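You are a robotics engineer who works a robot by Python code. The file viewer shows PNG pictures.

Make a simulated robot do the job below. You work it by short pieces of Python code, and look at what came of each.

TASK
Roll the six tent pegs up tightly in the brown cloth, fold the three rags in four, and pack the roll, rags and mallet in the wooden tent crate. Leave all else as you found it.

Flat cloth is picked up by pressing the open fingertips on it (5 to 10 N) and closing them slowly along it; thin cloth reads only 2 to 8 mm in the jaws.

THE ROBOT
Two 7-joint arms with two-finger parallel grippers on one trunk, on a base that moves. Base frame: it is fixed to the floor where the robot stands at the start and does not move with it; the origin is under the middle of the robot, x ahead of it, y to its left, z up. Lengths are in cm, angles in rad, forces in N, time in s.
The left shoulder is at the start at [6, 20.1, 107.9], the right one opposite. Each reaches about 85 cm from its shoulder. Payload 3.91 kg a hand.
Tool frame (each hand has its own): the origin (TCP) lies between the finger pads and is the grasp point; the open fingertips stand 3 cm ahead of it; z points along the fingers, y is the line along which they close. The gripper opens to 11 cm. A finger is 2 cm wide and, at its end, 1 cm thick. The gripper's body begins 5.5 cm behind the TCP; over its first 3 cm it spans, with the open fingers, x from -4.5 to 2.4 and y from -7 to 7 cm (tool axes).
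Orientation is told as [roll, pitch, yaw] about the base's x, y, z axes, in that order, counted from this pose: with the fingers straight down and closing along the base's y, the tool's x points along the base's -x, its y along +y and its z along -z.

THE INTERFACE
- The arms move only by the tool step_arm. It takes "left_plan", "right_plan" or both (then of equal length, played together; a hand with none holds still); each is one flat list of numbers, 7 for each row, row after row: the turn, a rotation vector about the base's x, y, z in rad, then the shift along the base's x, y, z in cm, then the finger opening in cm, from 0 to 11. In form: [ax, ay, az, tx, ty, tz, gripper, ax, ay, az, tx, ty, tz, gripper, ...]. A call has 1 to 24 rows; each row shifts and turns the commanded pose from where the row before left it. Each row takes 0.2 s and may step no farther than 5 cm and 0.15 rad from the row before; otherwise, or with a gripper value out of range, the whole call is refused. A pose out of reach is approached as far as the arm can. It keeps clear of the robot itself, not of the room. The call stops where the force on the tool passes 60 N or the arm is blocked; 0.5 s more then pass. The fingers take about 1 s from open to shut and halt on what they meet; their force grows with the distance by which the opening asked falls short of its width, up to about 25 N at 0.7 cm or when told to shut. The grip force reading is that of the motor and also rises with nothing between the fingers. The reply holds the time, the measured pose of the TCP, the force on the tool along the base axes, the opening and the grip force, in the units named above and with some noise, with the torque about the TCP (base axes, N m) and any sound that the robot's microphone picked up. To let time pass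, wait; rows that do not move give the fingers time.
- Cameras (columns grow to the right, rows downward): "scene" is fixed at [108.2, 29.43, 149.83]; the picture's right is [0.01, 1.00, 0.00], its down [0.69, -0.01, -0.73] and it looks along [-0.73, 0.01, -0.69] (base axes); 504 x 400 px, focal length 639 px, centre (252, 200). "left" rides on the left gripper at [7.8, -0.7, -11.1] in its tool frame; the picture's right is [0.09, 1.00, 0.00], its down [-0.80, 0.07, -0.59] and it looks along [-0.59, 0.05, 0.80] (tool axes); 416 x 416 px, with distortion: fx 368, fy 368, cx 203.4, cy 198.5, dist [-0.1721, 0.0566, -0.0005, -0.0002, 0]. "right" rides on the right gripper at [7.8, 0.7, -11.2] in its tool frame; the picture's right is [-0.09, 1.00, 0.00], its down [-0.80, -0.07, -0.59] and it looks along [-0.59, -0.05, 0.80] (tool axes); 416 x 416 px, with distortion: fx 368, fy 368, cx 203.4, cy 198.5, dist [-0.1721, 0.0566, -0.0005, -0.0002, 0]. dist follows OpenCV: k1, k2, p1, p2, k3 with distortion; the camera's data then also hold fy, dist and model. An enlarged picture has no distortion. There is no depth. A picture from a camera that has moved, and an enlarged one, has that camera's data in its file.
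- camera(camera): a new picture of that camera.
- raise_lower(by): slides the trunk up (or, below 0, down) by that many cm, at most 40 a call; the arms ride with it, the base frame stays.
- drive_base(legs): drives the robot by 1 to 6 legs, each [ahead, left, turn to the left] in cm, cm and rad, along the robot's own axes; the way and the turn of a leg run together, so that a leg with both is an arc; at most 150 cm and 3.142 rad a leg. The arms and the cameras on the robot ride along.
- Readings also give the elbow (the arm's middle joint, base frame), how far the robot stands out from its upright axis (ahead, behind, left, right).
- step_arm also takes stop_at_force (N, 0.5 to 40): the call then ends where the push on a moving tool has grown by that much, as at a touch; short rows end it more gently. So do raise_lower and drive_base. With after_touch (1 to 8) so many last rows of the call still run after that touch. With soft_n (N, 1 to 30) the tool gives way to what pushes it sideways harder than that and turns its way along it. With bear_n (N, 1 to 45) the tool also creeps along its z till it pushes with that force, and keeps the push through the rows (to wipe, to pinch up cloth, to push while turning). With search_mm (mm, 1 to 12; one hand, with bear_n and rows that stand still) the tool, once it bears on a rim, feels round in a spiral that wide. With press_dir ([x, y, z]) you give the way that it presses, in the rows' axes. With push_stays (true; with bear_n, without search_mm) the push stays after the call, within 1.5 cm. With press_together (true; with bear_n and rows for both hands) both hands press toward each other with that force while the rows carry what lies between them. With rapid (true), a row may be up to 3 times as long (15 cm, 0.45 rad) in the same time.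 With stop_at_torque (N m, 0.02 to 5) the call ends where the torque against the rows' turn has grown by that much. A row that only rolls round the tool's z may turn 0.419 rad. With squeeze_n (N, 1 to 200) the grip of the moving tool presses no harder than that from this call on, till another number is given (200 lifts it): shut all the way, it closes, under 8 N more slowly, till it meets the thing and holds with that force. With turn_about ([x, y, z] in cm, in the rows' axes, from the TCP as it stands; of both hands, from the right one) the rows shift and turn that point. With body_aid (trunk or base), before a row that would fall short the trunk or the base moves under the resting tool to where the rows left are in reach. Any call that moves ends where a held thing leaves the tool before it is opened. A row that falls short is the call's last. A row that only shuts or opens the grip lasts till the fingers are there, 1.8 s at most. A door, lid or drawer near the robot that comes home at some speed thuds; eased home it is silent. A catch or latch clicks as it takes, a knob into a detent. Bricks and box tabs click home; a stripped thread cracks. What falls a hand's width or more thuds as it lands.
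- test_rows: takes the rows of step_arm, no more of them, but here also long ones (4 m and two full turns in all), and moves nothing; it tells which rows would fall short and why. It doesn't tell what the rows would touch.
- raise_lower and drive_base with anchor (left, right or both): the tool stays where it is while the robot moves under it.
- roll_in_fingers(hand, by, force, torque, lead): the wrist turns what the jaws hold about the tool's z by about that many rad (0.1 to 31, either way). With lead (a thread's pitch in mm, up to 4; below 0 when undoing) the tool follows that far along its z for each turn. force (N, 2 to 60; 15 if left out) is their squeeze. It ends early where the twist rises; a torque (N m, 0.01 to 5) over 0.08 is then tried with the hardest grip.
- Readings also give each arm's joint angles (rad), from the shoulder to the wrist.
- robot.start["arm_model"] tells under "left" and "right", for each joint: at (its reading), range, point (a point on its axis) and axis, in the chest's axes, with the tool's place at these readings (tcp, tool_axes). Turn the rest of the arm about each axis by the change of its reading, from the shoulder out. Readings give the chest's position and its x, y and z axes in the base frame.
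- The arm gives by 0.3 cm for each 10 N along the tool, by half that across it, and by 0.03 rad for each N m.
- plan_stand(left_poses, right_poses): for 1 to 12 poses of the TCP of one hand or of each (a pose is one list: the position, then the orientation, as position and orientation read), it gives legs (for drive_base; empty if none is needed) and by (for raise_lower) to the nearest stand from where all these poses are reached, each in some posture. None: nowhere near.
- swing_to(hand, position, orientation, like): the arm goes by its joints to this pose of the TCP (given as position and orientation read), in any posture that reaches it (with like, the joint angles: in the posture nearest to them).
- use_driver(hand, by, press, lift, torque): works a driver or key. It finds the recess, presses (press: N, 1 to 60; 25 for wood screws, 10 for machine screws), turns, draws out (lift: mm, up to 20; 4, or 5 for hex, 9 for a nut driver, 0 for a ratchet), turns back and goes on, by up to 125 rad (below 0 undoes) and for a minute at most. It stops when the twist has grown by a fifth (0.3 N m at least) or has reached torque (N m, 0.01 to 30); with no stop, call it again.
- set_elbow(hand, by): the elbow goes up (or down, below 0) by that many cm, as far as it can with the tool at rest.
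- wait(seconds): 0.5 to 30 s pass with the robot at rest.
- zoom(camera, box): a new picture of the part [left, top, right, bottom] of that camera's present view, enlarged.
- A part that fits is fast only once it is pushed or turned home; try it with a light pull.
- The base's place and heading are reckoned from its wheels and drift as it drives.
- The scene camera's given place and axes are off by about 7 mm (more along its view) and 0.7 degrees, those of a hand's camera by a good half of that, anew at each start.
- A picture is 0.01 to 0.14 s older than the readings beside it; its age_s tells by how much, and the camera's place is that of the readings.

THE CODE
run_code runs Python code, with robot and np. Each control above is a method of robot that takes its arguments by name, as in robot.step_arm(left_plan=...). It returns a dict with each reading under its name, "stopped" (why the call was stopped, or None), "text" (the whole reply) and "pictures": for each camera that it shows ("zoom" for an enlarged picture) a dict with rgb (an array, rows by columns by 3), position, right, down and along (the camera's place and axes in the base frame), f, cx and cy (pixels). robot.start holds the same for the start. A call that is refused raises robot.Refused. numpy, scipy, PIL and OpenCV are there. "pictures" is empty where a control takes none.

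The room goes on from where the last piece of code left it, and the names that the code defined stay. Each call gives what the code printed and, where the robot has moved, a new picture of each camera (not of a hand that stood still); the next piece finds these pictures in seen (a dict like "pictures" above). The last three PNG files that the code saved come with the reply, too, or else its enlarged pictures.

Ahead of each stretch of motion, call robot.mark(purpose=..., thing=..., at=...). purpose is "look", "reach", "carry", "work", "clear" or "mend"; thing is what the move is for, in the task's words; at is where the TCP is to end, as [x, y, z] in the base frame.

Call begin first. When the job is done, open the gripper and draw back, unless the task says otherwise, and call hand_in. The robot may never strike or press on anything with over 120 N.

Request:
begin()

```text
The code runs in /workdir/runs/start0.
time: 0.0
left_position: [36.69, 44.39, 108.29]
left_orientation: [0.0, 0.0, -0.002]
left_contact_force: [0.0, 0.0, 0.0]
left_moment: [0.0, 0.0, 0.0]
left_gripper_width: 10.99
left_grasp_force: 0.0
left_joint angles: [0.417, 0.105, -0.056, 1.648, -0.323, 1.239, -0.393]
left_elbow: [9.2, 33.0, 139.0]
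right_position: [37.36, 5.38, 109.65]
right_orientation: [0.0, 0.0, 0.0]
right_contact_force: [0.0, 0.0, 0.0]
right_moment: [0.0, 0.0, 0.0]
right_gripper_width: 10.99
right_grasp_force: 0.0
right_joint angles: [-0.517, 0.585, 0.394, 1.571, -0.447, 1.333, 1.056]
right_elbow: [22.2, -21.1, 137.5]
trunk travel left (down, up): [-52.3, 6.7]
robot x, y, heading: [-0.01, 0.14, -0.003]
stands out: [42.0, 29.0, 51.0, 30.0]
chest position: [0.16, 0.11, 107.88]
chest axes: [[1.0, 0.0, -0.0015], [0.0, 1.0, -0.001], [0.0015, 0.001, 1.0]]
at 0 s; pictures: scene, right, left
```

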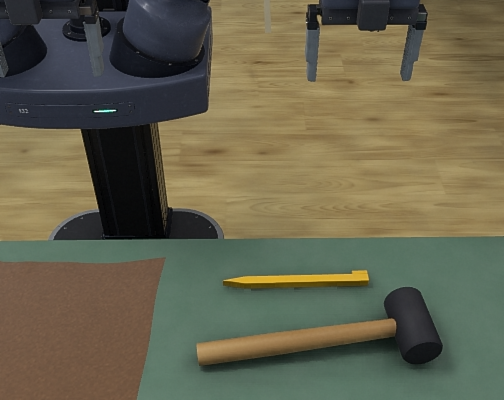

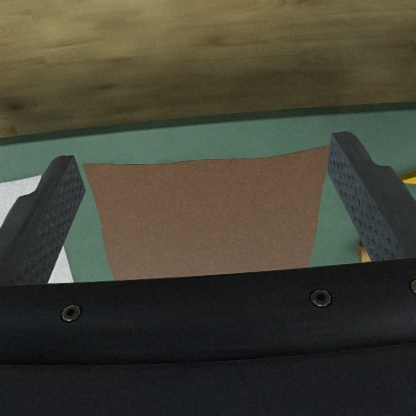

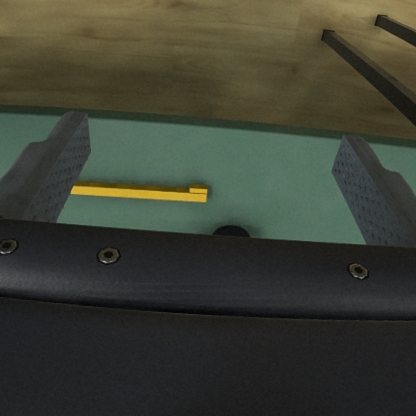

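```python
import json
s=robot.start
for k,v in s.items():
    if k=='pictures':
        for c,p in v.items():
            print(c,{kk:(vv if kk!='rgb' else vv.shape) for kk,vv in p.items()})
    else: print(k,v)
print([m for m in dir(robot) if not m.startswith('_')])
from PIL import Image
for c,p in s['pictures'].items():
    Image.fromarray(p['rgb']).resize((p['rgb'].shape[1]*2,p['rgb'].shape[0]*2),Image.LANCZOS).save(f'{c}0.png')
```

```text
stopped None
text time: 0.0
left_position: [36.69, 44.39, 108.29]
left_orientation: [0.0, 0.0, -0.002]
left_contact_force: [0.0, 0.0, 0.0]
left_moment: [0.0, 0.0, 0.0]
left_gripper_width: 10.99
left_grasp_force: 0.0
left_joint angles: [0.417, 0.105, -0.056, 1.648, -0.323, 1.239, -0.393]
left_elbow: [9.2, 33.0, 139.0]
right_position: [37.36, 5.38, 109.65]
right_orientation: [0.0, 0.0, 0.0]
right_contact_force: [0.0, 0.0, 0.0]
right_moment: [0.0, 0.0, 0.0]
right_gripper_width: 10.99
right_grasp_force: 0.0
right_joint angles: [-0.517, 0.585, 0.394, 1.571, -0.447, 1.333, 1.056]
right_elbow: [22.2, -21.1, 137.5]
trunk travel left (down, up): [-52.3, 6.7]
robot x, y, heading: [-0.01, 0.14, -0.003]
stands out: [42.0, 29.0, 51.0, 30.0]
chest position: [0.16, 0.11, 107.88]
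chest axes: [[1.0, 0.0, -0.0015], [0.0, 1.0, -0.001], [0.0015, 0.001, 1.0]]
time 0.0
left_position [36.69, 44.39, 108.29]
left_orientation [0.0, 0.0, -0.002]
left_contact_force [0.0, 0.0, 0.0]
left_moment [0.0, 0.0, 0.0]
left_gripper_width 10.99
left_grasp_force 0.0
left_joint angles [0.417, 0.105, -0.056, 1.648, -0.323, 1.239, -0.393]
left_elbow [9.2, 33.0, 139.0]
right_position [37.36, 5.38, 109.65]
right_orientation [0.0, 0.0, 0.0]
right_contact_force [0.0, 0.0, 0.0]
right_moment [0.0, 0.0, 0.0]
right_gripper_width 10.99
right_grasp_force 0.0
right_joint angles [-0.517, 0.585, 0.394, 1.571, -0.447, 1.333, 1.056]
right_elbow [22.2, -21.1, 137.5]
trunk travel left (down, up) [-52.3, 6.7]
robot x, y, heading [-0.01, 0.14, -0.003]
stands out [42.0, 29.0, 51.0, 30.0]
chest position [0.16, 0.11, 107.88]
chest axes [[1.0, 0.0, -0.0015], [0.0, 1.0, -0.001], [0.0015, 0.001, 1.0]]
scene {'position': array([108.2 ,  29.43, 149.83]), 'right': array([0.015 , 0.9999, 0.    ]), 'down': array([ 0.6859, -0.0103, -0.7277]), 'along': array([-0.7276,  0.0109, -0.6859]), 'f': 638.8, 'cx': 252.0, 'cy': 200.0, 'age_s': 0.044, 'rgb': (400, 504, 3)}
right {'position': array([ 29.51,   6.09, 120.81]), 'right': array([8.990e-02, 9.959e-01, 7.000e-04]), 'down': array([ 0.8017, -0.0728,  0.5934]), 'along': array([ 0.591 , -0.0528, -0.805 ]), 'f': 368.0, 'cx': 203.4, 'cy': 198.5, 'fy': 368.0, 'dist': array([-0.1721,  0.0566, -0.0005, -0.0002,  0.    ]), 'model': 'radial', 'age_s': 0.03, 'rgb': (416, 416, 3)}
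left {'position': array([ 28.89,  43.73, 119.39]), 'right': array([-0.0846,  0.9964,  0.0021]), 'down': array([0.8017, 0.0669, 0.5941]), 'along': array([ 0.5918,  0.0518, -0.8045]), 'f': 368.0, 'cx': 203.4, 'cy': 198.5, 'fy': 368.0, 'dist': array([-0.1721,  0.0566, -0.0005, -0.0002,  0.    ]), 'model': 'radial', 'age_s': 0.017, 'rgb': (416, 416, 3)}
arm_model {'left': {'at': [0.41748, 0.10402, -0.0562, 1.64811, -0.32289, 1.24006, -0.39252], 'range': [[-2.25147, 2.25147], [-1.46608, 2.05949], [-2.56563, 2.56563], [0.03491, 2.6529], [-2.86234, 2.86234], [-2.00713, 2.00713], [-3.00197, 3.00197]], 'point': [[5.87, 14.53, -15.07], [5.84, 20.03, 0.05], [6.79, 23.88, 9.38], [9.01, 32.86, 31.16], [17.75, 36.46, 27.95], [36.32, 44.12, 21.12], [36.34, 44.13, 14.12]], 'axis': [[-0.0014, 0.3419, 0.9397], [-0.4051, 0.859, -0.3131], [-0.0936, -0.3797, -0.9204], [-0.4555, 0.8383, -0.2995], [-0.8754, -0.3608, 0.3217], [-0.3807, 0.9247, 0.001], [-0.0026, -0.0022, 1.0]], 'slides': [False, False, False, False, False, False, False], 'tcp': [36.37, 44.16, 0.62], 'tool_axes': [[-1.0, 0.002, -0.0026], [0.002, 1.0, 0.0022], [0.0026, 0.0022, -1.0]]}, 'right': {'at': [-0.51749, 0.58503, 0.39375, 1.57097, -0.44733, 1.33378, 1.05627], 'range': [[-2.25147, 2.25147], [-1.46608, 2.05949], [-2.56563, 2.56563], [0.03491, 2.6529], [-2.86234, 2.86234], [-2.00713, 2.00713], [-3.00197, 3.00197]], 'point': [[5.87, -14.72, -15.1], [5.84, -20.25, 0.01], [10.7, -20.56, 8.91], [22.02, -21.27, 29.67], [26.81, -12.82, 27.34], [36.99, 5.13, 22.4], [37.0, 5.13, 15.4]], 'axis': [[0.0014, 0.3439, -0.939], [-0.4951, 0.8161, 0.2981], [0.4787, -0.0302, 0.8775], [-0.7354, 0.5323, 0.4195], [0.4796, 0.846, -0.2328], [-0.8701, 0.4929, -0.0013], [0.0022, 0.0012, -1.0]], 'slides': [False, False, False, False, False, False, False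], 'tcp': [37.03, 5.15, 1.9], 'tool_axes': [[-1.0, 0.0008, -0.0022], [0.0008, 1.0, 0.0012], [0.0022, 0.0012, -1.0]]}}
['Refused', 'start']
at 0 s; pictures: scene0.png, right0.png, left0.png
```

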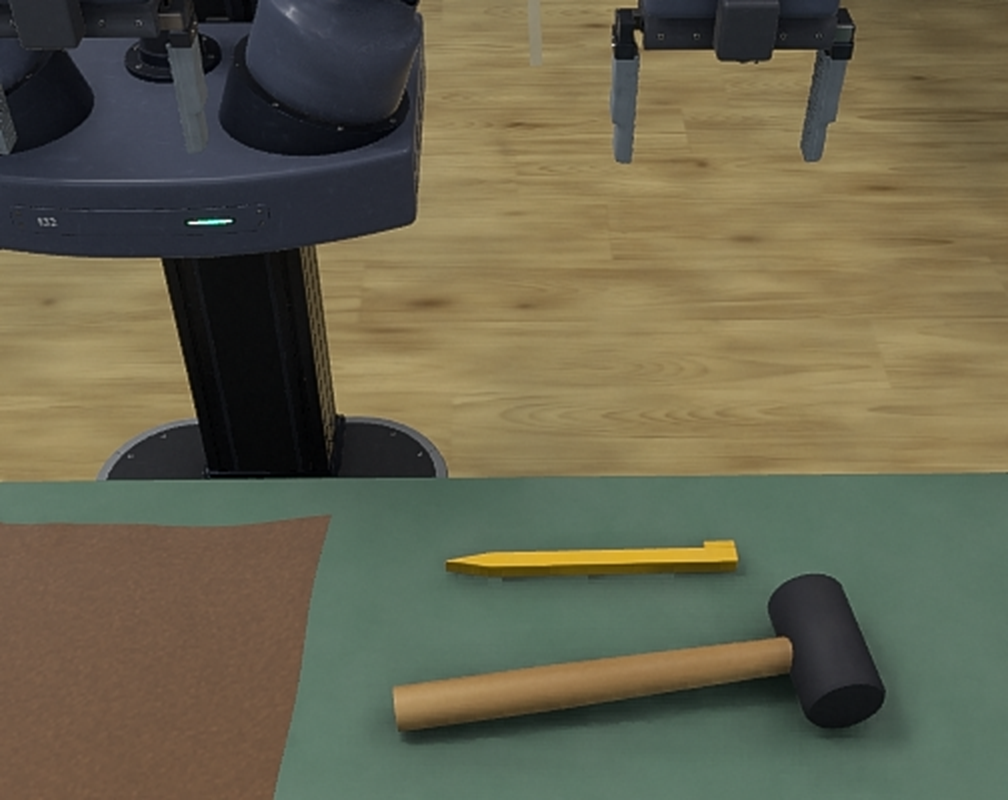

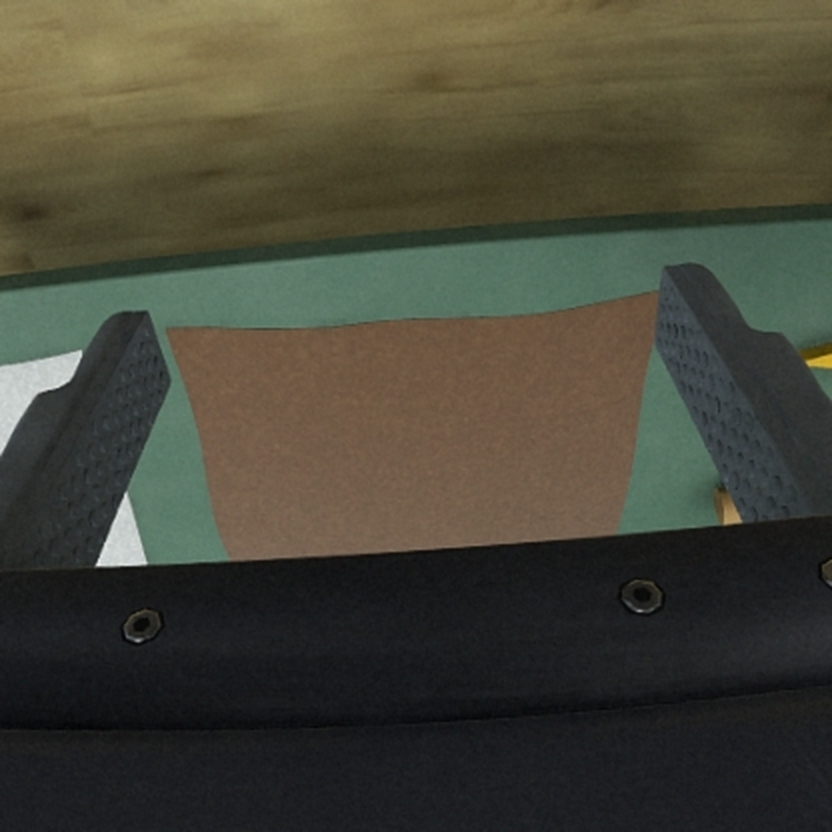

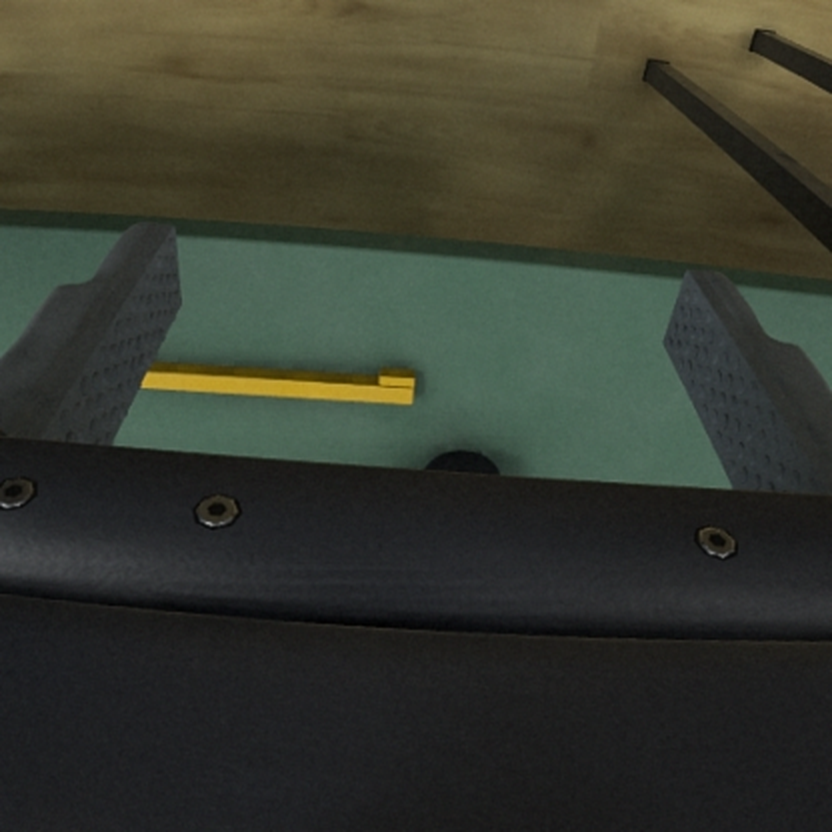

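```python
import cv2
from scipy.spatial.transform import Rotation as Rot
def ray(p,u,v):
    if 'dist' in p and p['dist'] is not None and np.any(p['dist']):
        K=np.array([[p['f'],0,p['cx']],[0,p.get('fy',p['f']),p['cy']],[0,0,1.]])
        x,y=cv2.undistortPointsIter(np.array([[[u,v]]],float),K,np.array(p['dist'],float),None,None,(3,100,1e-9))[0,0]
    else:
        x=(u-p['cx'])/p['f']; y=(v-p['cy'])/p.get('fy',p['f'])
    d=np.array(p['along'])+x*np.array(p['right'])+y*np.array(p['down'])
    return np.array(p['position'],float),d/np.linalg.norm(d)
def onz(p,u,v,z):
    o,d=ray(p,u,v); return o+d*(z-o[2])/d[2]
def tri(*obs):
    A=np.zeros((3,3));b=np.zeros(3);R=[]
    for p,u,v in obs:
        o,d=ray(p,u,v);M=np.eye(3)-np.outer(d,d);A+=M;b+=M@o;R.append((o,M))
    X=np.linalg.solve(A,b)
    return X,[round(float(np.linalg.norm(M@(X-o))),2) for o,M in R]
def proj(p,X):
    X=np.atleast_2d(np.array(X,float))-np.array(p['position'])
    z=X@np.array(p['along']);x=X@np.array(p['right'])/z;y=X@np.array(p['down'])/z
    if 'dist' in p and p['dist'] is not None and np.any(p['dist']):
        k1,k2,p1,p2,k3=p['dist'];r2=x*x+y*y;f=1+k1*r2+k2*r2*r2+k3*r2**3
        x,y=x*f+2*p1*x*y+p2*(r2+2*x*x),y*f+p1*(r2+2*y*y)+2*p2*x*y
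    return np.stack([p['cx']+p['f']*x,p['cy']+p.get('fy',p['f'])*y],-1),z
P0=robot.start['pictures']
np.set_printoptions(precision=2,suppress=True,linewidth=150)
print(tri((P0['scene'],369,286),(P0['left'],206.5,201)))
print(tri((P0['scene'],368,270.5),(P0['left'],207.5,188.5)))
print(tri((P0['scene'],165,258),(P0['right'],329,145.5)))
for z in [74,75,76]:
    print(z,onz(P0['scene'],0,241,z),onz(P0['scene'],504,237,z),onz(P0['left'],200,123,z),onz(P0['right'],200,123,z))
```

```text
(array([55.13, 46.01, 84.06]), [0.4, 0.4])
(array([52.94, 46.02, 84.61]), [0.3, 0.3])
(array([50.1 , 18.51, 84.4 ]), [0.07, 0.07])
74 [ 36.83 -10.34  74.  ] [37.17 71.59 74.  ] [49.79 45.14 74.  ] [50.93  3.72 74.  ]
75 [37.77 -9.81 75.  ] [38.11 71.03 75.  ] [49.33 45.1  75.  ] [50.48  3.77 75.  ]
76 [38.71 -9.29 76.  ] [39.04 70.48 76.  ] [48.87 45.07 76.  ] [50.02  3.82 76.  ]
at 0 s; pictures: none, as the robot has not moved
```

```python
R0=np.diag([-1.,1.,-1.])
def RM(o): return Rot.from_euler('xyz',o).as_matrix()@R0
def OR(M): return Rot.from_matrix(M@R0.T).as_euler('xyz')
S=dict(robot.start)
GR={'left':11.,'right':11.}
def upd(r):
    for k,v in r.items():
        if k not in('pictures',): S[k]=v
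    return r
def pose(h): return np.array(S[h+'_position'],float),np.array(S[h+'_orientation'],float)
def brief(r=None,hs=('left','right')):
    for h in hs:
        print(h,'p',S[h+'_position'],'o',S[h+'_orientation'],'F',S[h+'_contact_force'],'w',S[h+'_gripper_width'],'gf',S[h+'_grasp_force'])
    if r is not None:
        if r.get('stopped'): print('STOPPED:',r['stopped'])
        known=('time','left_','right_','trunk travel','robot x','stands out','chest')
        for l in r['text'].split('\n'):
            if not l.startswith(known): print('  >',l)
def path(h,wps,n=None,v=4.0,w=0.12,start=None):
    # wps: list of (pos,ori,grip); None keeps the former value. Returns absolute samples
    p,o=pose(h) if start is None else (np.array(start[0],float),np.array(start[1],float))
    Ps=[p];Rs=[Rot.from_matrix(RM(o))];Gs=[GR[h] if start is None or len(start)<3 else start[2]]
    for q in wps:
        Ps.append(Ps[-1] if q[0] is None else np.array(q[0],float))
        Rs.append(Rs[-1] if q[1] is None else Rot.from_matrix(RM(q[1])))
        Gs.append(Gs[-1] if len(q)<3 or q[2] is None else q[2])
    c=[max(np.linalg.norm(Ps[i+1]-Ps[i])/v,(Rs[i+1]*Rs[i].inv()).magnitude()/w,1e-3) for i in range(len(wps))]
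    T=np.r_[0,np.cumsum(c)]
    need=int(np.ceil(T[-1]-1e-6))
    if n is None: return max(need,1)
    out=[(Ps[0],Rs[0],Gs[0])]
    for k in range(1,n+1):
        t=T[-1]*k/n;i=min(np.searchsorted(T,t-1e-9)-1,len(c)-1);i=max(i,0);a=min(1,(t-T[i])/c[i])
        out.append((Ps[i]+a*(Ps[i+1]-Ps[i]),Rot.from_rotvec(a*(Rs[i+1]*Rs[i].inv()).as_rotvec())*Rs[i],Gs[i]+a*(Gs[i+1]-Gs[i])))
    return out
def rows(smp):
    return [list((b[1]*a[1].inv()).as_rotvec())+list(b[0]-a[0])+[float(np.clip(b[2],0,11))] for a,b in zip(smp[:-1],smp[1:])]
def mkrows(L=None,R=None,v=4.0,w=0.12,n=None):
    W={h:x for h,x in(('left',L),('right',R)) if x is not None}
    N=max(path(h,x,None,v,w) for h,x in W.items())
    if n: N=max(N,n)
    return {h:rows(path(h,x,N,v,w)) for h,x in W.items()}
def play(RW,quiet=False,**kw):
    N=len(next(iter(RW.values())));k=int(np.ceil(N/24));sz=int(np.ceil(N/k))
    for i in range(0,N,sz):
        r=upd(robot.step_arm(**{h+'_plan':[float(x) for row in rw[i:i+sz] for x in row] for h,rw in RW.items()},**kw))
        for h,rw in RW.items(): GR[h]=rw[i:i+sz][-1][6]
        if r['stopped']: break
    if not quiet: brief(r,tuple(RW))
    return r
def go(L=None,R=None,v=4.0,w=0.12,n=None,quiet=False,**kw):
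    return play(mkrows(L,R,v,w,n),quiet,**kw)
def test(L=None,R=None):
    RW=mkrows(L,R,v=4.9,w=.145)
    N=len(next(iter(RW.values())))
    if N>24: RW=mkrows(L,R,v=4.9*N/23,w=.145*N/23)
    r=robot.test_rows(**{h+'_plan':[float(x) for row in rw for x in row] for h,rw in RW.items()})
    print(r['text']);return r
def save(p,name,s=2,flip=False):
    im=Image.fromarray(p['rgb']).resize((int(p['rgb'].shape[1]*s),int(p['rgb'].shape[0]*s)),Image.LANCZOS)
    if flip: im=im.rotate(180)
    im.save(name+'.png')
def cam(c): 
    r=robot.camera(camera=c);return r['pictures'][c]
Lw=[([36,42,133],[0,-0.28,0.3],11)];Rw=[([36,-14,133],[0,-0.28,-0.25],11)]
test(Lw,Rw)
```

```text
every row is in reach
at 0 s; pictures: scene
```

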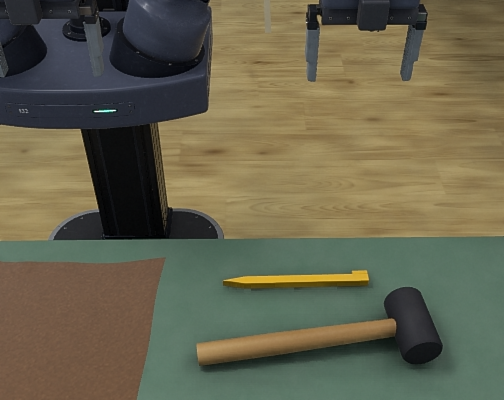

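```python
robot.mark(purpose="look",thing="pegs, rags and tent crate",at=[36,-14,133])
r=go(Lw,Rw)
A={c:cam(c) for c in('left','right')}
save(A['left'],'l',2,True);save(A['right'],'r',2,True)
```

```text
left p [35.77, 41.83, 133.16] o [-0.002, -0.281, 0.302] F [1.1, 0.1, -0.2] w 10.99 gf 0.0
right p [35.85, -14.05, 133.09] o [-0.003, -0.277, -0.253] F [-0.5, -0.1, 0.1] w 10.99 gf 0.1
  > left joints allow a turn about the tool's z of: [2.967, -2.967]
  > right joints allow a turn about the tool's z of: [2.094, -3.84]
at 3 s; pictures: scene, right, left, l.png, r.png
```

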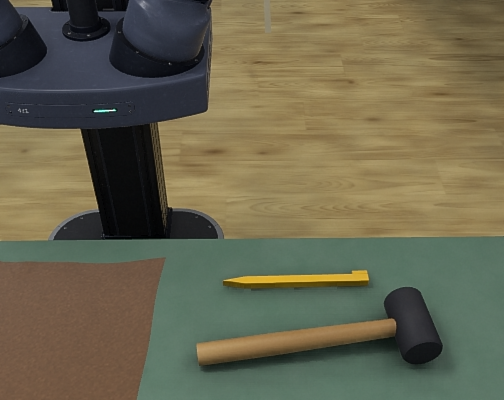

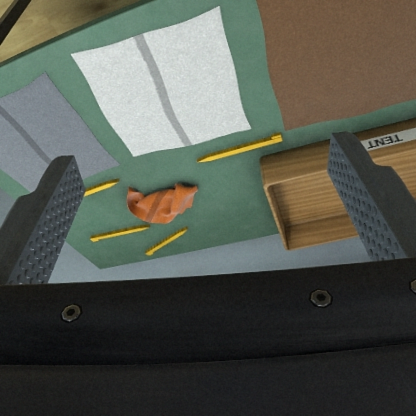

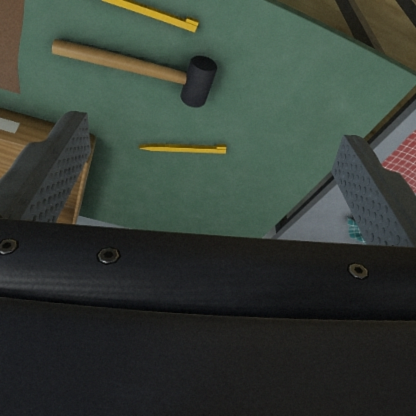

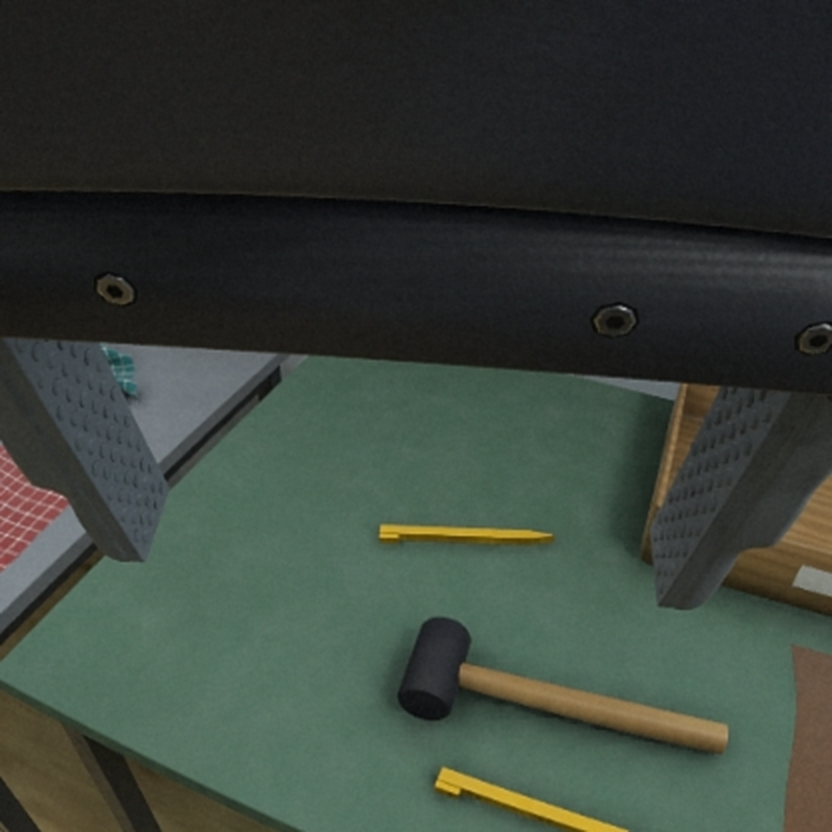

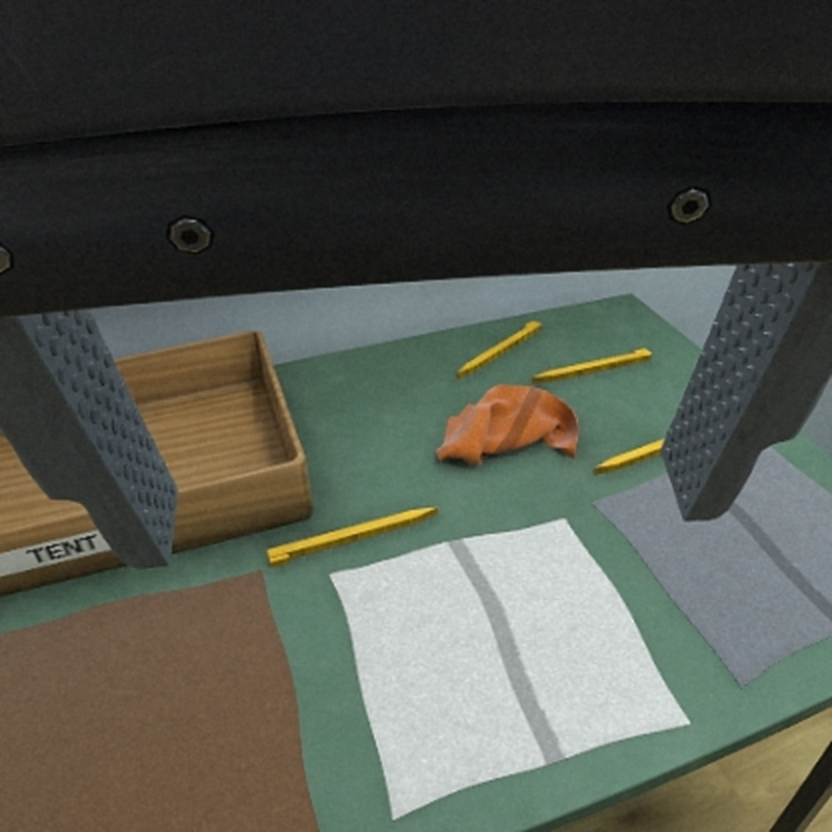

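```python
from PIL import ImageDraw
def ortho(p,xr,yr,z,s=8,grid=5,name=None):
    # top view: up=+x, left=+y
    xs=np.arange(xr[1],xr[0],-1/s);ys=np.arange(yr[1],yr[0],-1/s)
    X,Y=np.meshgrid(xs,ys,indexing='ij')
    uv,d=proj(p,np.stack([X.ravel(),Y.ravel(),np.full(X.size,z)],1))
    Q=np.stack([X.ravel(),Y.ravel(),np.full(X.size,z)],1)-p['position']
    bad=(d<=0)|((Q@p['right'])**2+(Q@p['down'])**2>1.2*d*d)
    uv[bad]=-10
    im=cv2.remap(p['rgb'],uv[:,0].reshape(X.shape).astype('f4'),uv[:,1].reshape(X.shape).astype('f4'),cv2.INTER_CUBIC)
    im=Image.fromarray(im)
    if grid:
        dr=ImageDraw.Draw(im,'RGBA')
        for x in np.arange(np.ceil(xr[0]/grid)*grid,xr[1],grid):
            dr.line([(0,(xr[1]-x)*s),(im.size[0],(xr[1]-x)*s)],fill=(255,255,255,60));dr.text((2,(xr[1]-x)*s-10),'%g'%x,fill=(255,255,0,255))
        for y in np.arange(np.ceil(yr[0]/grid)*grid,yr[1],grid):
            dr.line([((yr[1]-y)*s,0),((yr[1]-y)*s,im.size[1])],fill=(255,255,255,60));dr.text(((yr[1]-y)*s+2,2),'%g'%y,fill=(255,255,0,255))
    if name: im.save(name+'.png')
    return im
sc=cam('scene')
print(tri((sc,369,286),(A['left'],195.5,32),(P0['left'],206.5,201)))
print(tri((P0['right'],83.5,163.5),(A['right'],257,0)))
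ortho(A['right'],(40,125),(-90,30),84,8,name='r');ortho(A['left'],(40,125),(0,120),84,8,name='l');ortho(sc,(40,75),(-5,70),84,12,name='s')
```

```text
(array([54.91, 46.27, 83.93]), [0.62, 0.53, 0.35])
(array([50.72, -9.76, 84.45]), [0.75, 0.75])
at 3 s; pictures: r.png, l.png, s.png
```

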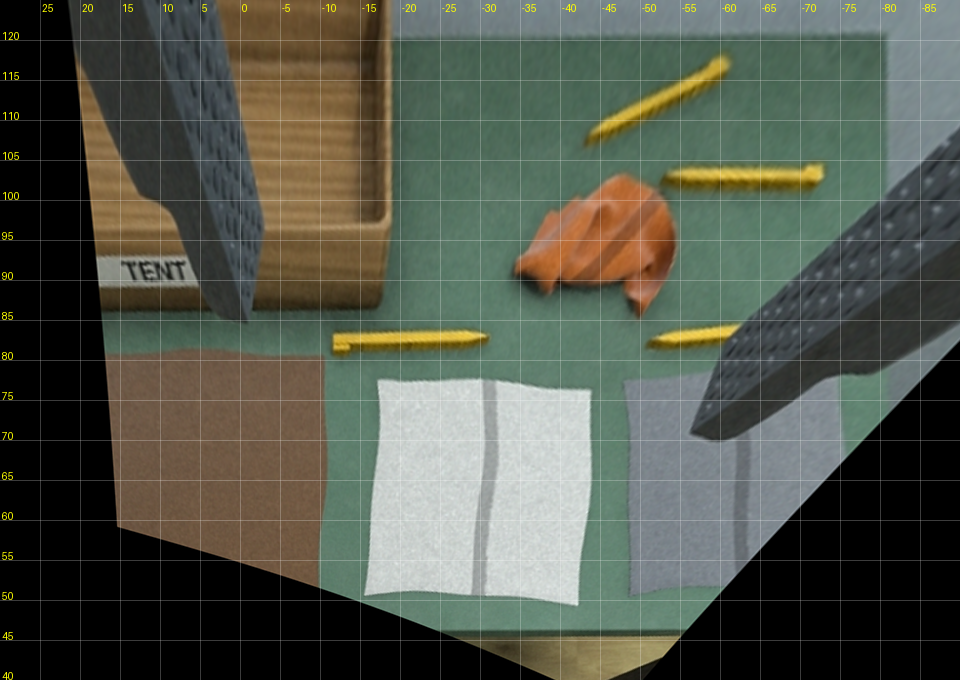

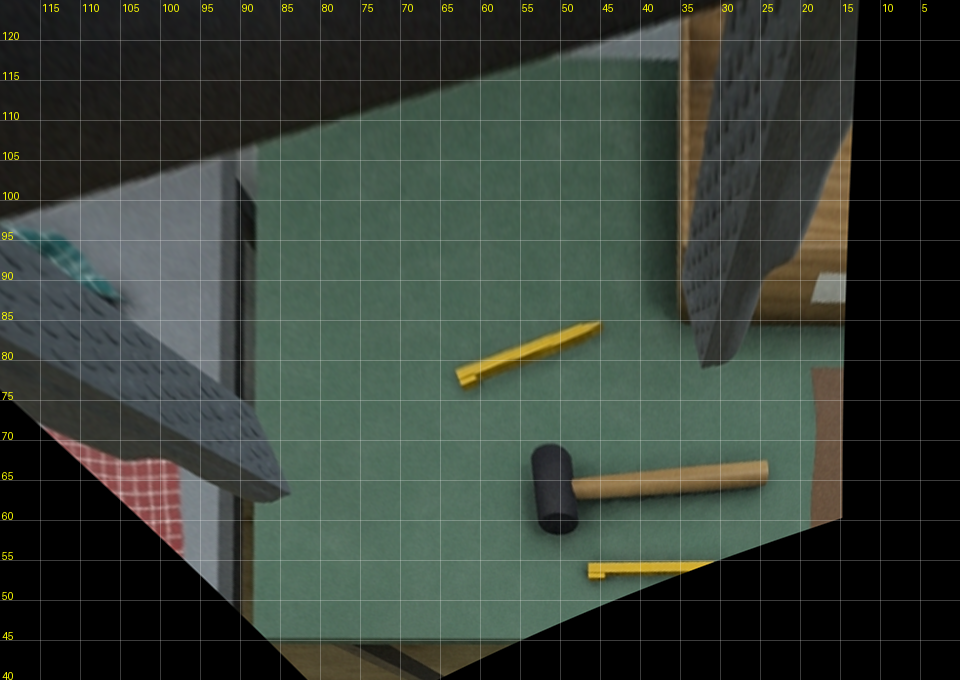

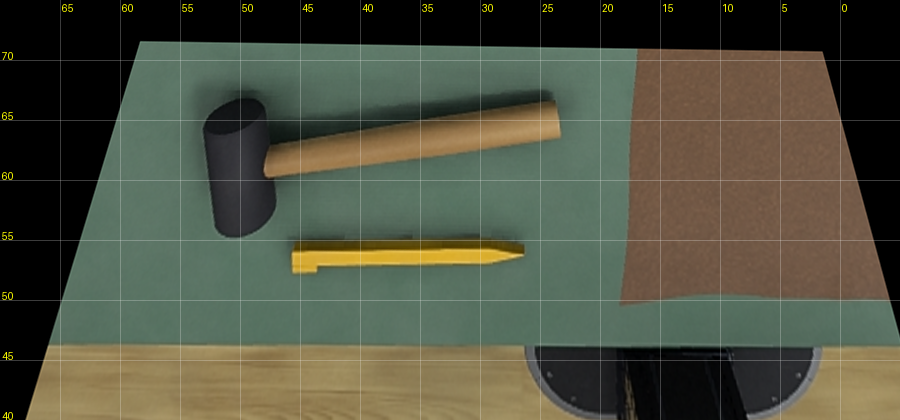

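```python
import time
def zm(c,box): return robot.zoom(camera=c,box=[int(b) for b in box])['pictures']['zoom']
z1=zm('scene',[215,230,385,330]);z2=zm('right',[100,150,230,270]);z3=zm('scene',[310,250,390,310])
for n,z in(('z1',z1),('z2',z2),('z3',z3)):
    print({k:(v if k!='rgb' else v.shape) for k,v in z.items()});save(z,n,2,n=='z2')
print(robot.plan_stand(right_poses=[[112,-52,86,0,-0.5,0.4]])['text'])
print(robot.plan_stand(right_poses=[[103,-63,86,0,-0.3,0]])['text'])
```

```text
{'position': array([108.2 ,  29.43, 149.83]), 'right': array([0.01, 1.  , 0.  ]), 'down': array([ 0.69, -0.01, -0.73]), 'along': array([-0.73,  0.01, -0.69]), 'f': 1893.8, 'cx': 109.7, 'cy': -37.2, 'age_s': 0.023, 'rgb': (400, 504, 3)}
{'position': array([ 25.77, -10.7 , 141.68]), 'right': array([0.33, 0.94, 0.02]), 'down': array([ 0.57, -0.22,  0.79]), 'along': array([ 0.75, -0.25, -0.61]), 'f': 1157.2, 'cx': 331.7, 'cy': 170.7, 'age_s': 0.042, 'rgb': (416, 416, 3)}
{'position': array([108.2 ,  29.43, 149.83]), 'right': array([0.01, 1.  , 0.  ]), 'down': array([ 0.69, -0.01, -0.73]), 'along': array([-0.73,  0.01, -0.69]), 'f': 4024.2, 'cx': -365.4, 'cy': -304.0, 'age_s': 0.023, 'rgb': (400, 504, 3)}
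legs: [[37.5, -37.5, 0.0], [0.0, 0.0, 0.524]]
by: -20.0
legs: [[37.5, -37.5, 0.0], [0.0, 0.0, 0.262]]
by: -20.0
at 3 s; pictures: scene, z1.png, z2.png, z3.png
```

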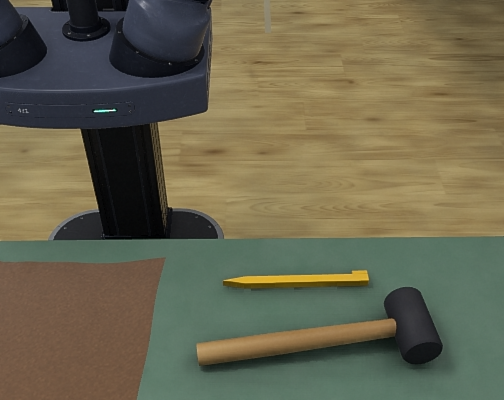

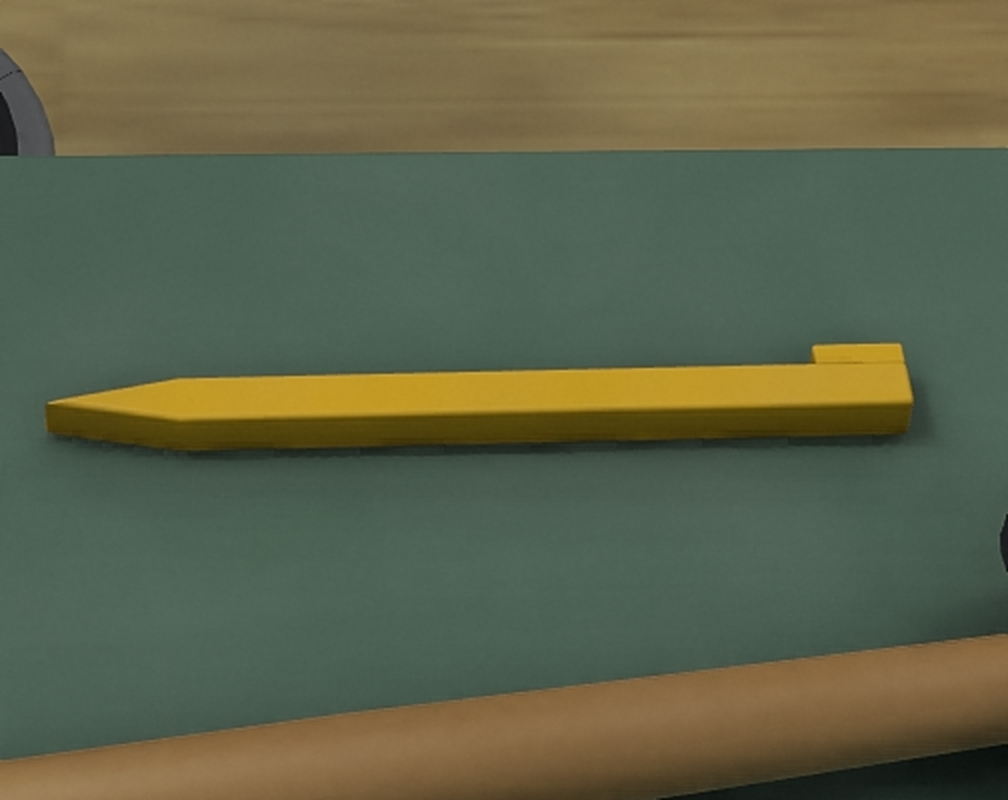

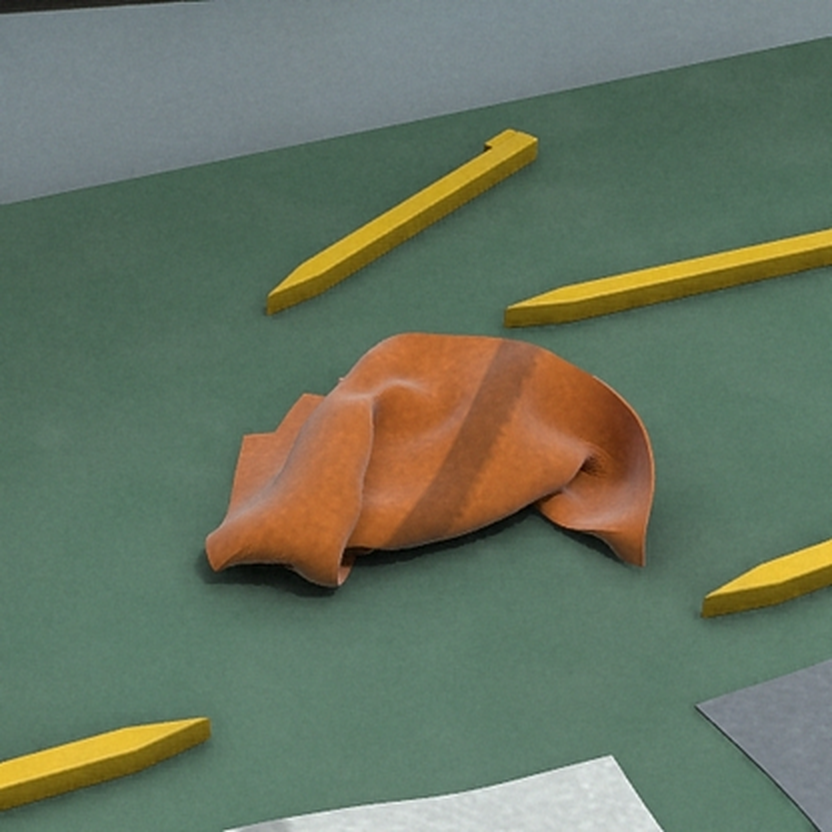

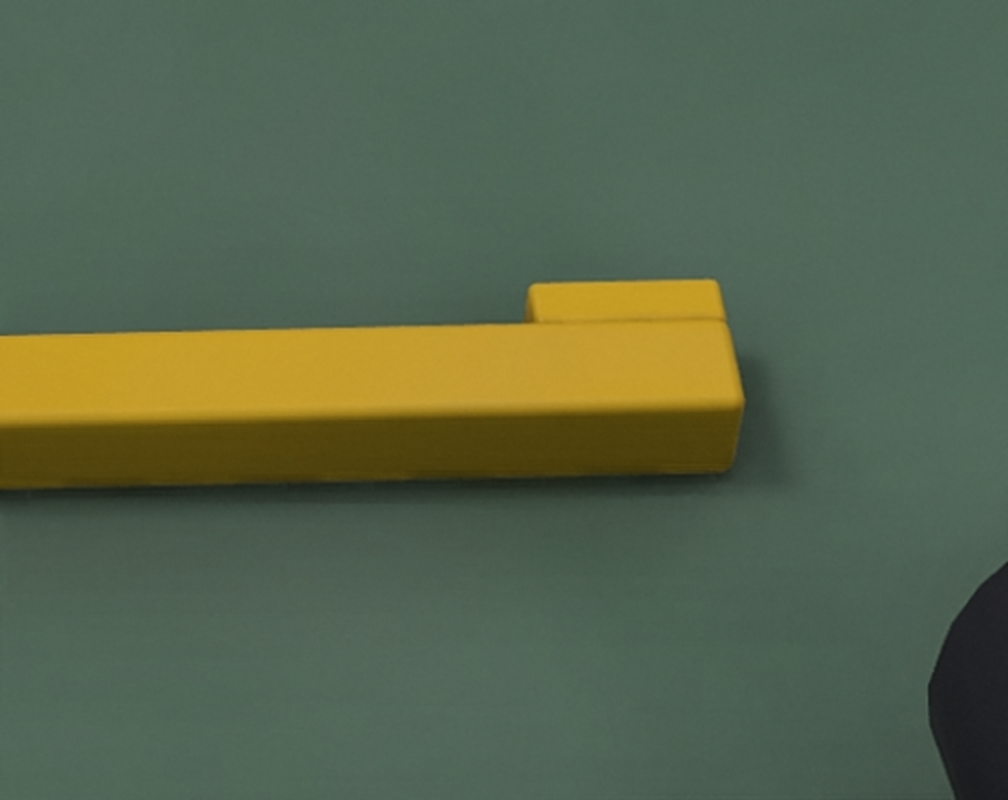

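```python
c0=zm('scene',[0,0,252,200])
robot.mark(purpose="reach",thing="tent peg",at=[112,-52,88])
t0=time.time()
r=upd(robot.raise_lower(by=6.6));brief(r);print(S['chest position'],S['trunk travel left (down, up)'],time.time()-t0)
c1=zm('scene',[0,0,252,200])
save(c0,'a',2);save(c1,'b',2)
```

```text
left p [35.84, 41.88, 139.65] o [-0.003, -0.279, 0.302] F [1.0, 0.2, 0.0] w 10.99 gf 0.1
right p [35.83, -14.1, 139.64] o [-0.002, -0.276, -0.253] F [-0.1, 0.1, -0.2] w 10.99 gf 0.0
[0.11, 0.05, 114.47] [-58.9, 0.1] 1.147721529006958
at 4 s; pictures: scene, right, left, a.png, b.png
```

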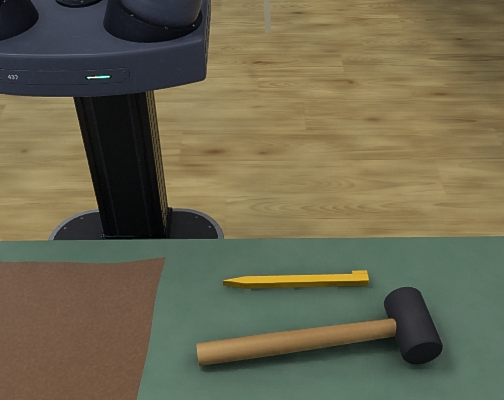

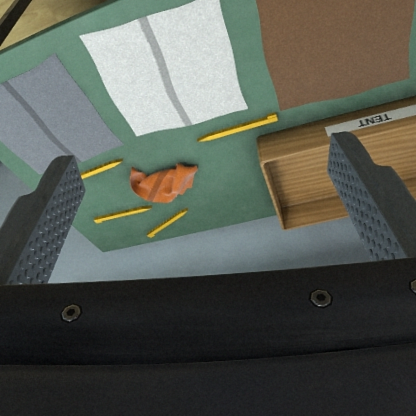

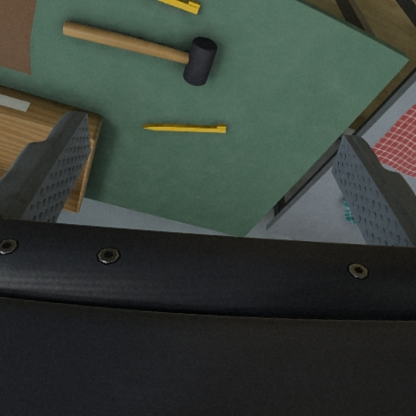

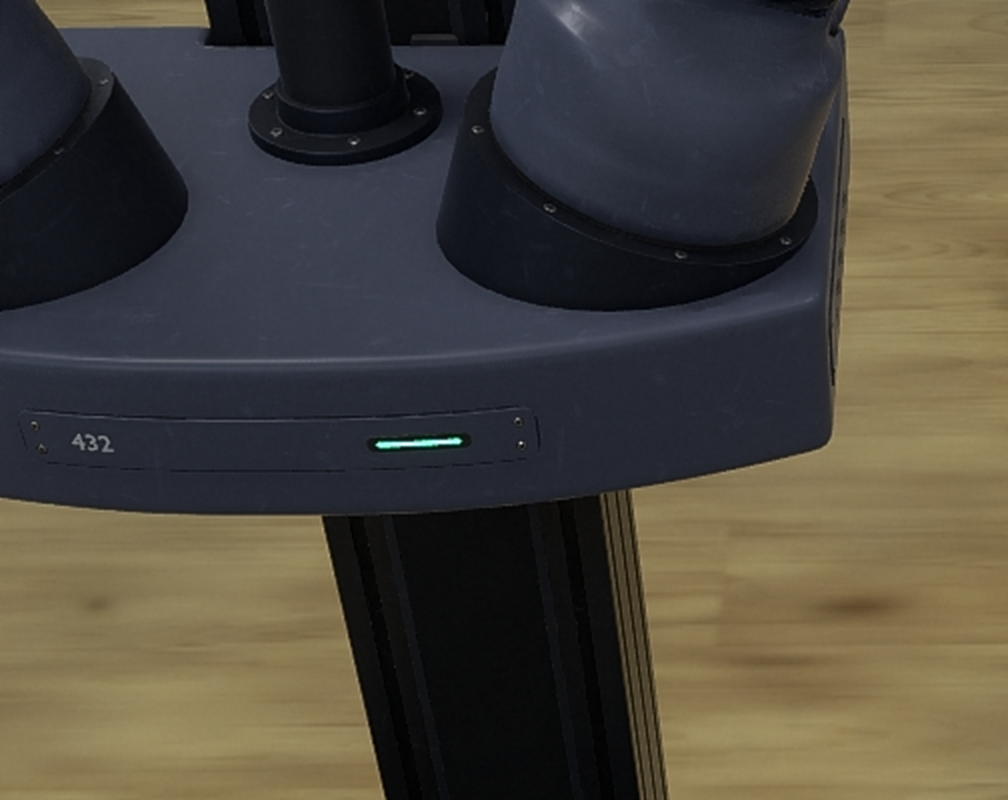

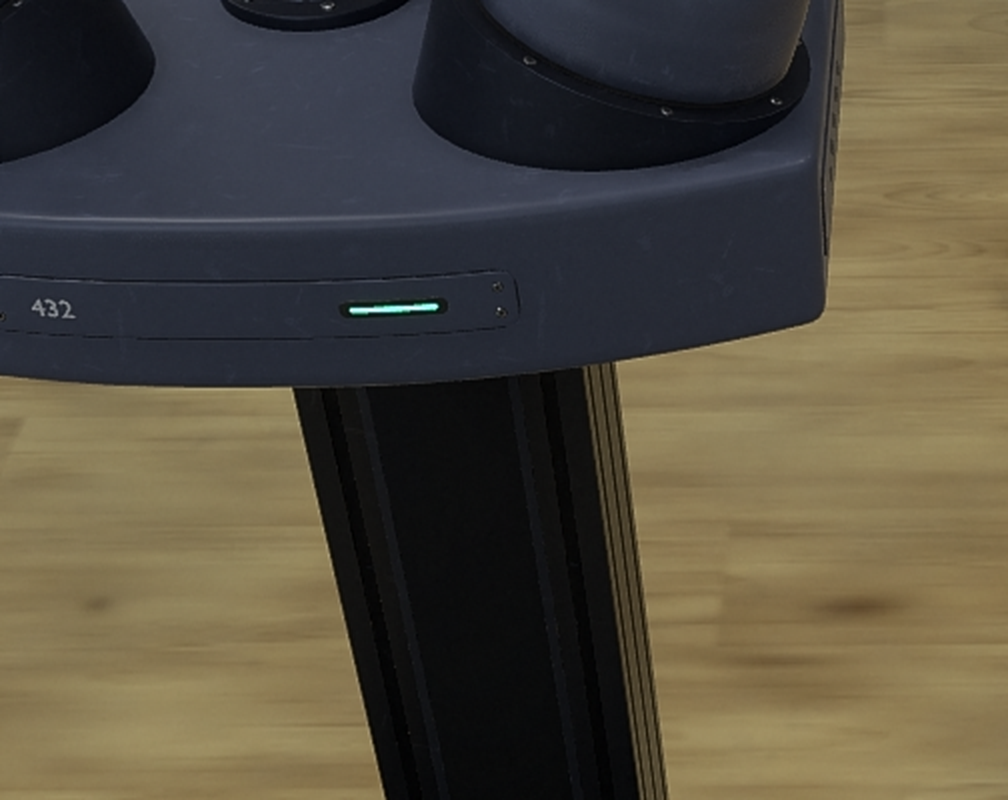

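```python
c1s=dict(c1);c1s['position']=c1['position']-np.array([-0.05,-0.06,6.59])
for a,b in(((830,443),(822,316)),((521,445),(501,311)),((93,442),(53,309)),((818,298),(807,156))):
    print(tri((c0,a[0]/2,a[1]/2),(c1s,b[0]/2,b[1]/2)))
# crate geometry
B={c:cam(c) for c in('left','right')}
z=zm('right',[220,100,380,260]);save(z,'a',2,False)
z4=zm('left',[0,80,160,240]);save(z4,'b',2,False)
```

```text
(array([13.99, 22.89, 83.07]), [0.01, 0.01])
(array([18.47, 10.11, 86.29]), [0.05, 0.05])
(array([17.48, -8.39, 85.94]), [0.01, 0.01])
(array([15.66, 22.82, 91.64]), [0.02, 0.02])
at 4 s; pictures: a.png, b.png
```

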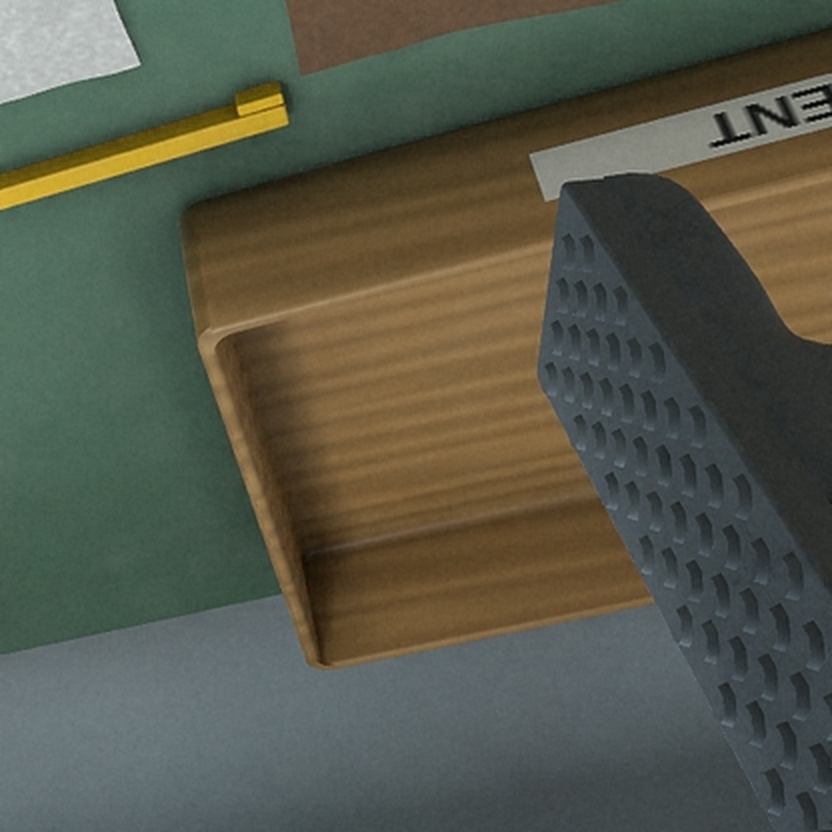

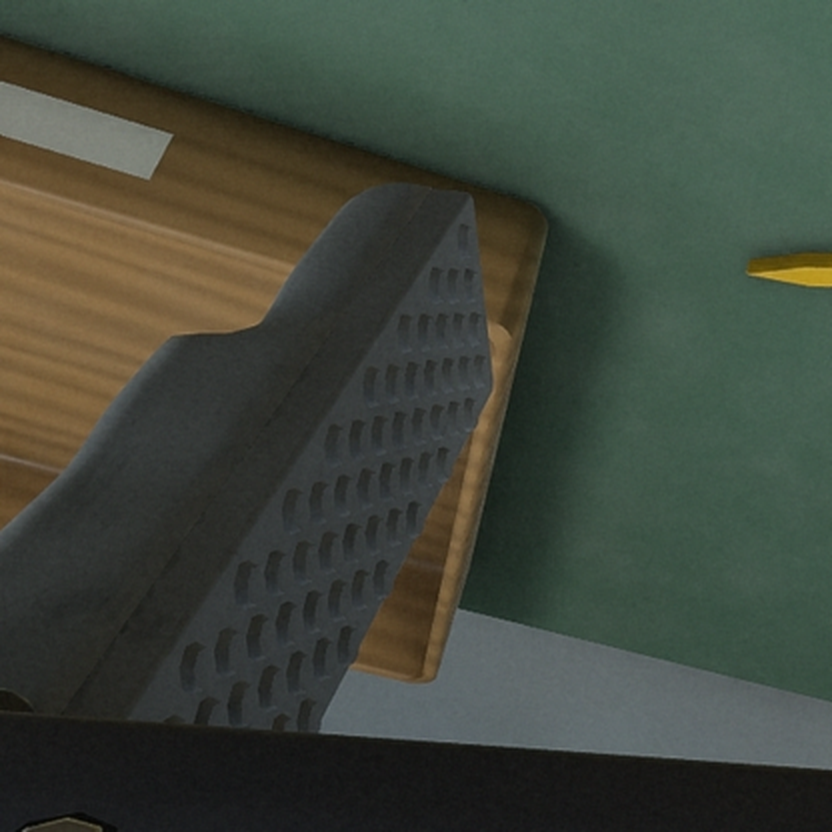

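```python
b=onz(z,182/2,208/2,84);print('crate FR bottom',b)
for h in(90,91,92):print(h,onz(z,202/2,335/2,h),onz(z,312/2,667/2,h),onz(z4,508/2,325/2,h),onz(z4,435/2,683/2,h))
print(onz(z4,547/2,207/2,84),onz(z,305/2,555/2,84.8))
th=0.55;d=np.array([29.,-33.]);c,s_=np.cos(-th/2),np.sin(-th/2)
leg=np.array([[c,-s_],[s_,c]])@d*(th/2)/np.sin(th/2);print(leg)
robot.mark(purpose="reach",thing="tent peg",at=[112,-52,88])
r=upd(robot.drive_base(legs=[[float(leg[0]),float(leg[1]),th]]));brief(r);print(S['robot x, y, heading'],S['chest position'])
```

```text
crate FR bottom [ 86.51 -17.27  84.  ]
90 [ 89.04 -17.58  90.  ] [119.78 -17.64  90.  ] [86.55 35.06 90.  ] [117.12  35.41  90.  ]
91 [ 87.95 -17.46  91.  ] [118.16 -17.52  91.  ] [85.51 35.12 91.  ] [115.55  35.45  91.  ]
92 [ 86.87 -17.34  92.  ] [116.55 -17.4   92.  ] [84.47 35.17 92.  ] [113.98  35.5   92.  ]
[84.48 35.31 84.  ] [115.67 -16.54  84.8 ]
[ 19.19 -40.14]
left p [36.37, 22.45, 139.75] o [0.0, -0.279, 0.874] F [0.9, 0.6, 0.0] w 10.99 gf 0.2
right p [66.7, -24.46, 139.64] o [-0.002, -0.276, 0.319] F [0.0, -0.1, 0.0] w 10.99 gf 0.0
[29.16, -32.11, 0.569] [28.99, -32.01, 114.47]
at 7 s; pictures: scene, right, left
```

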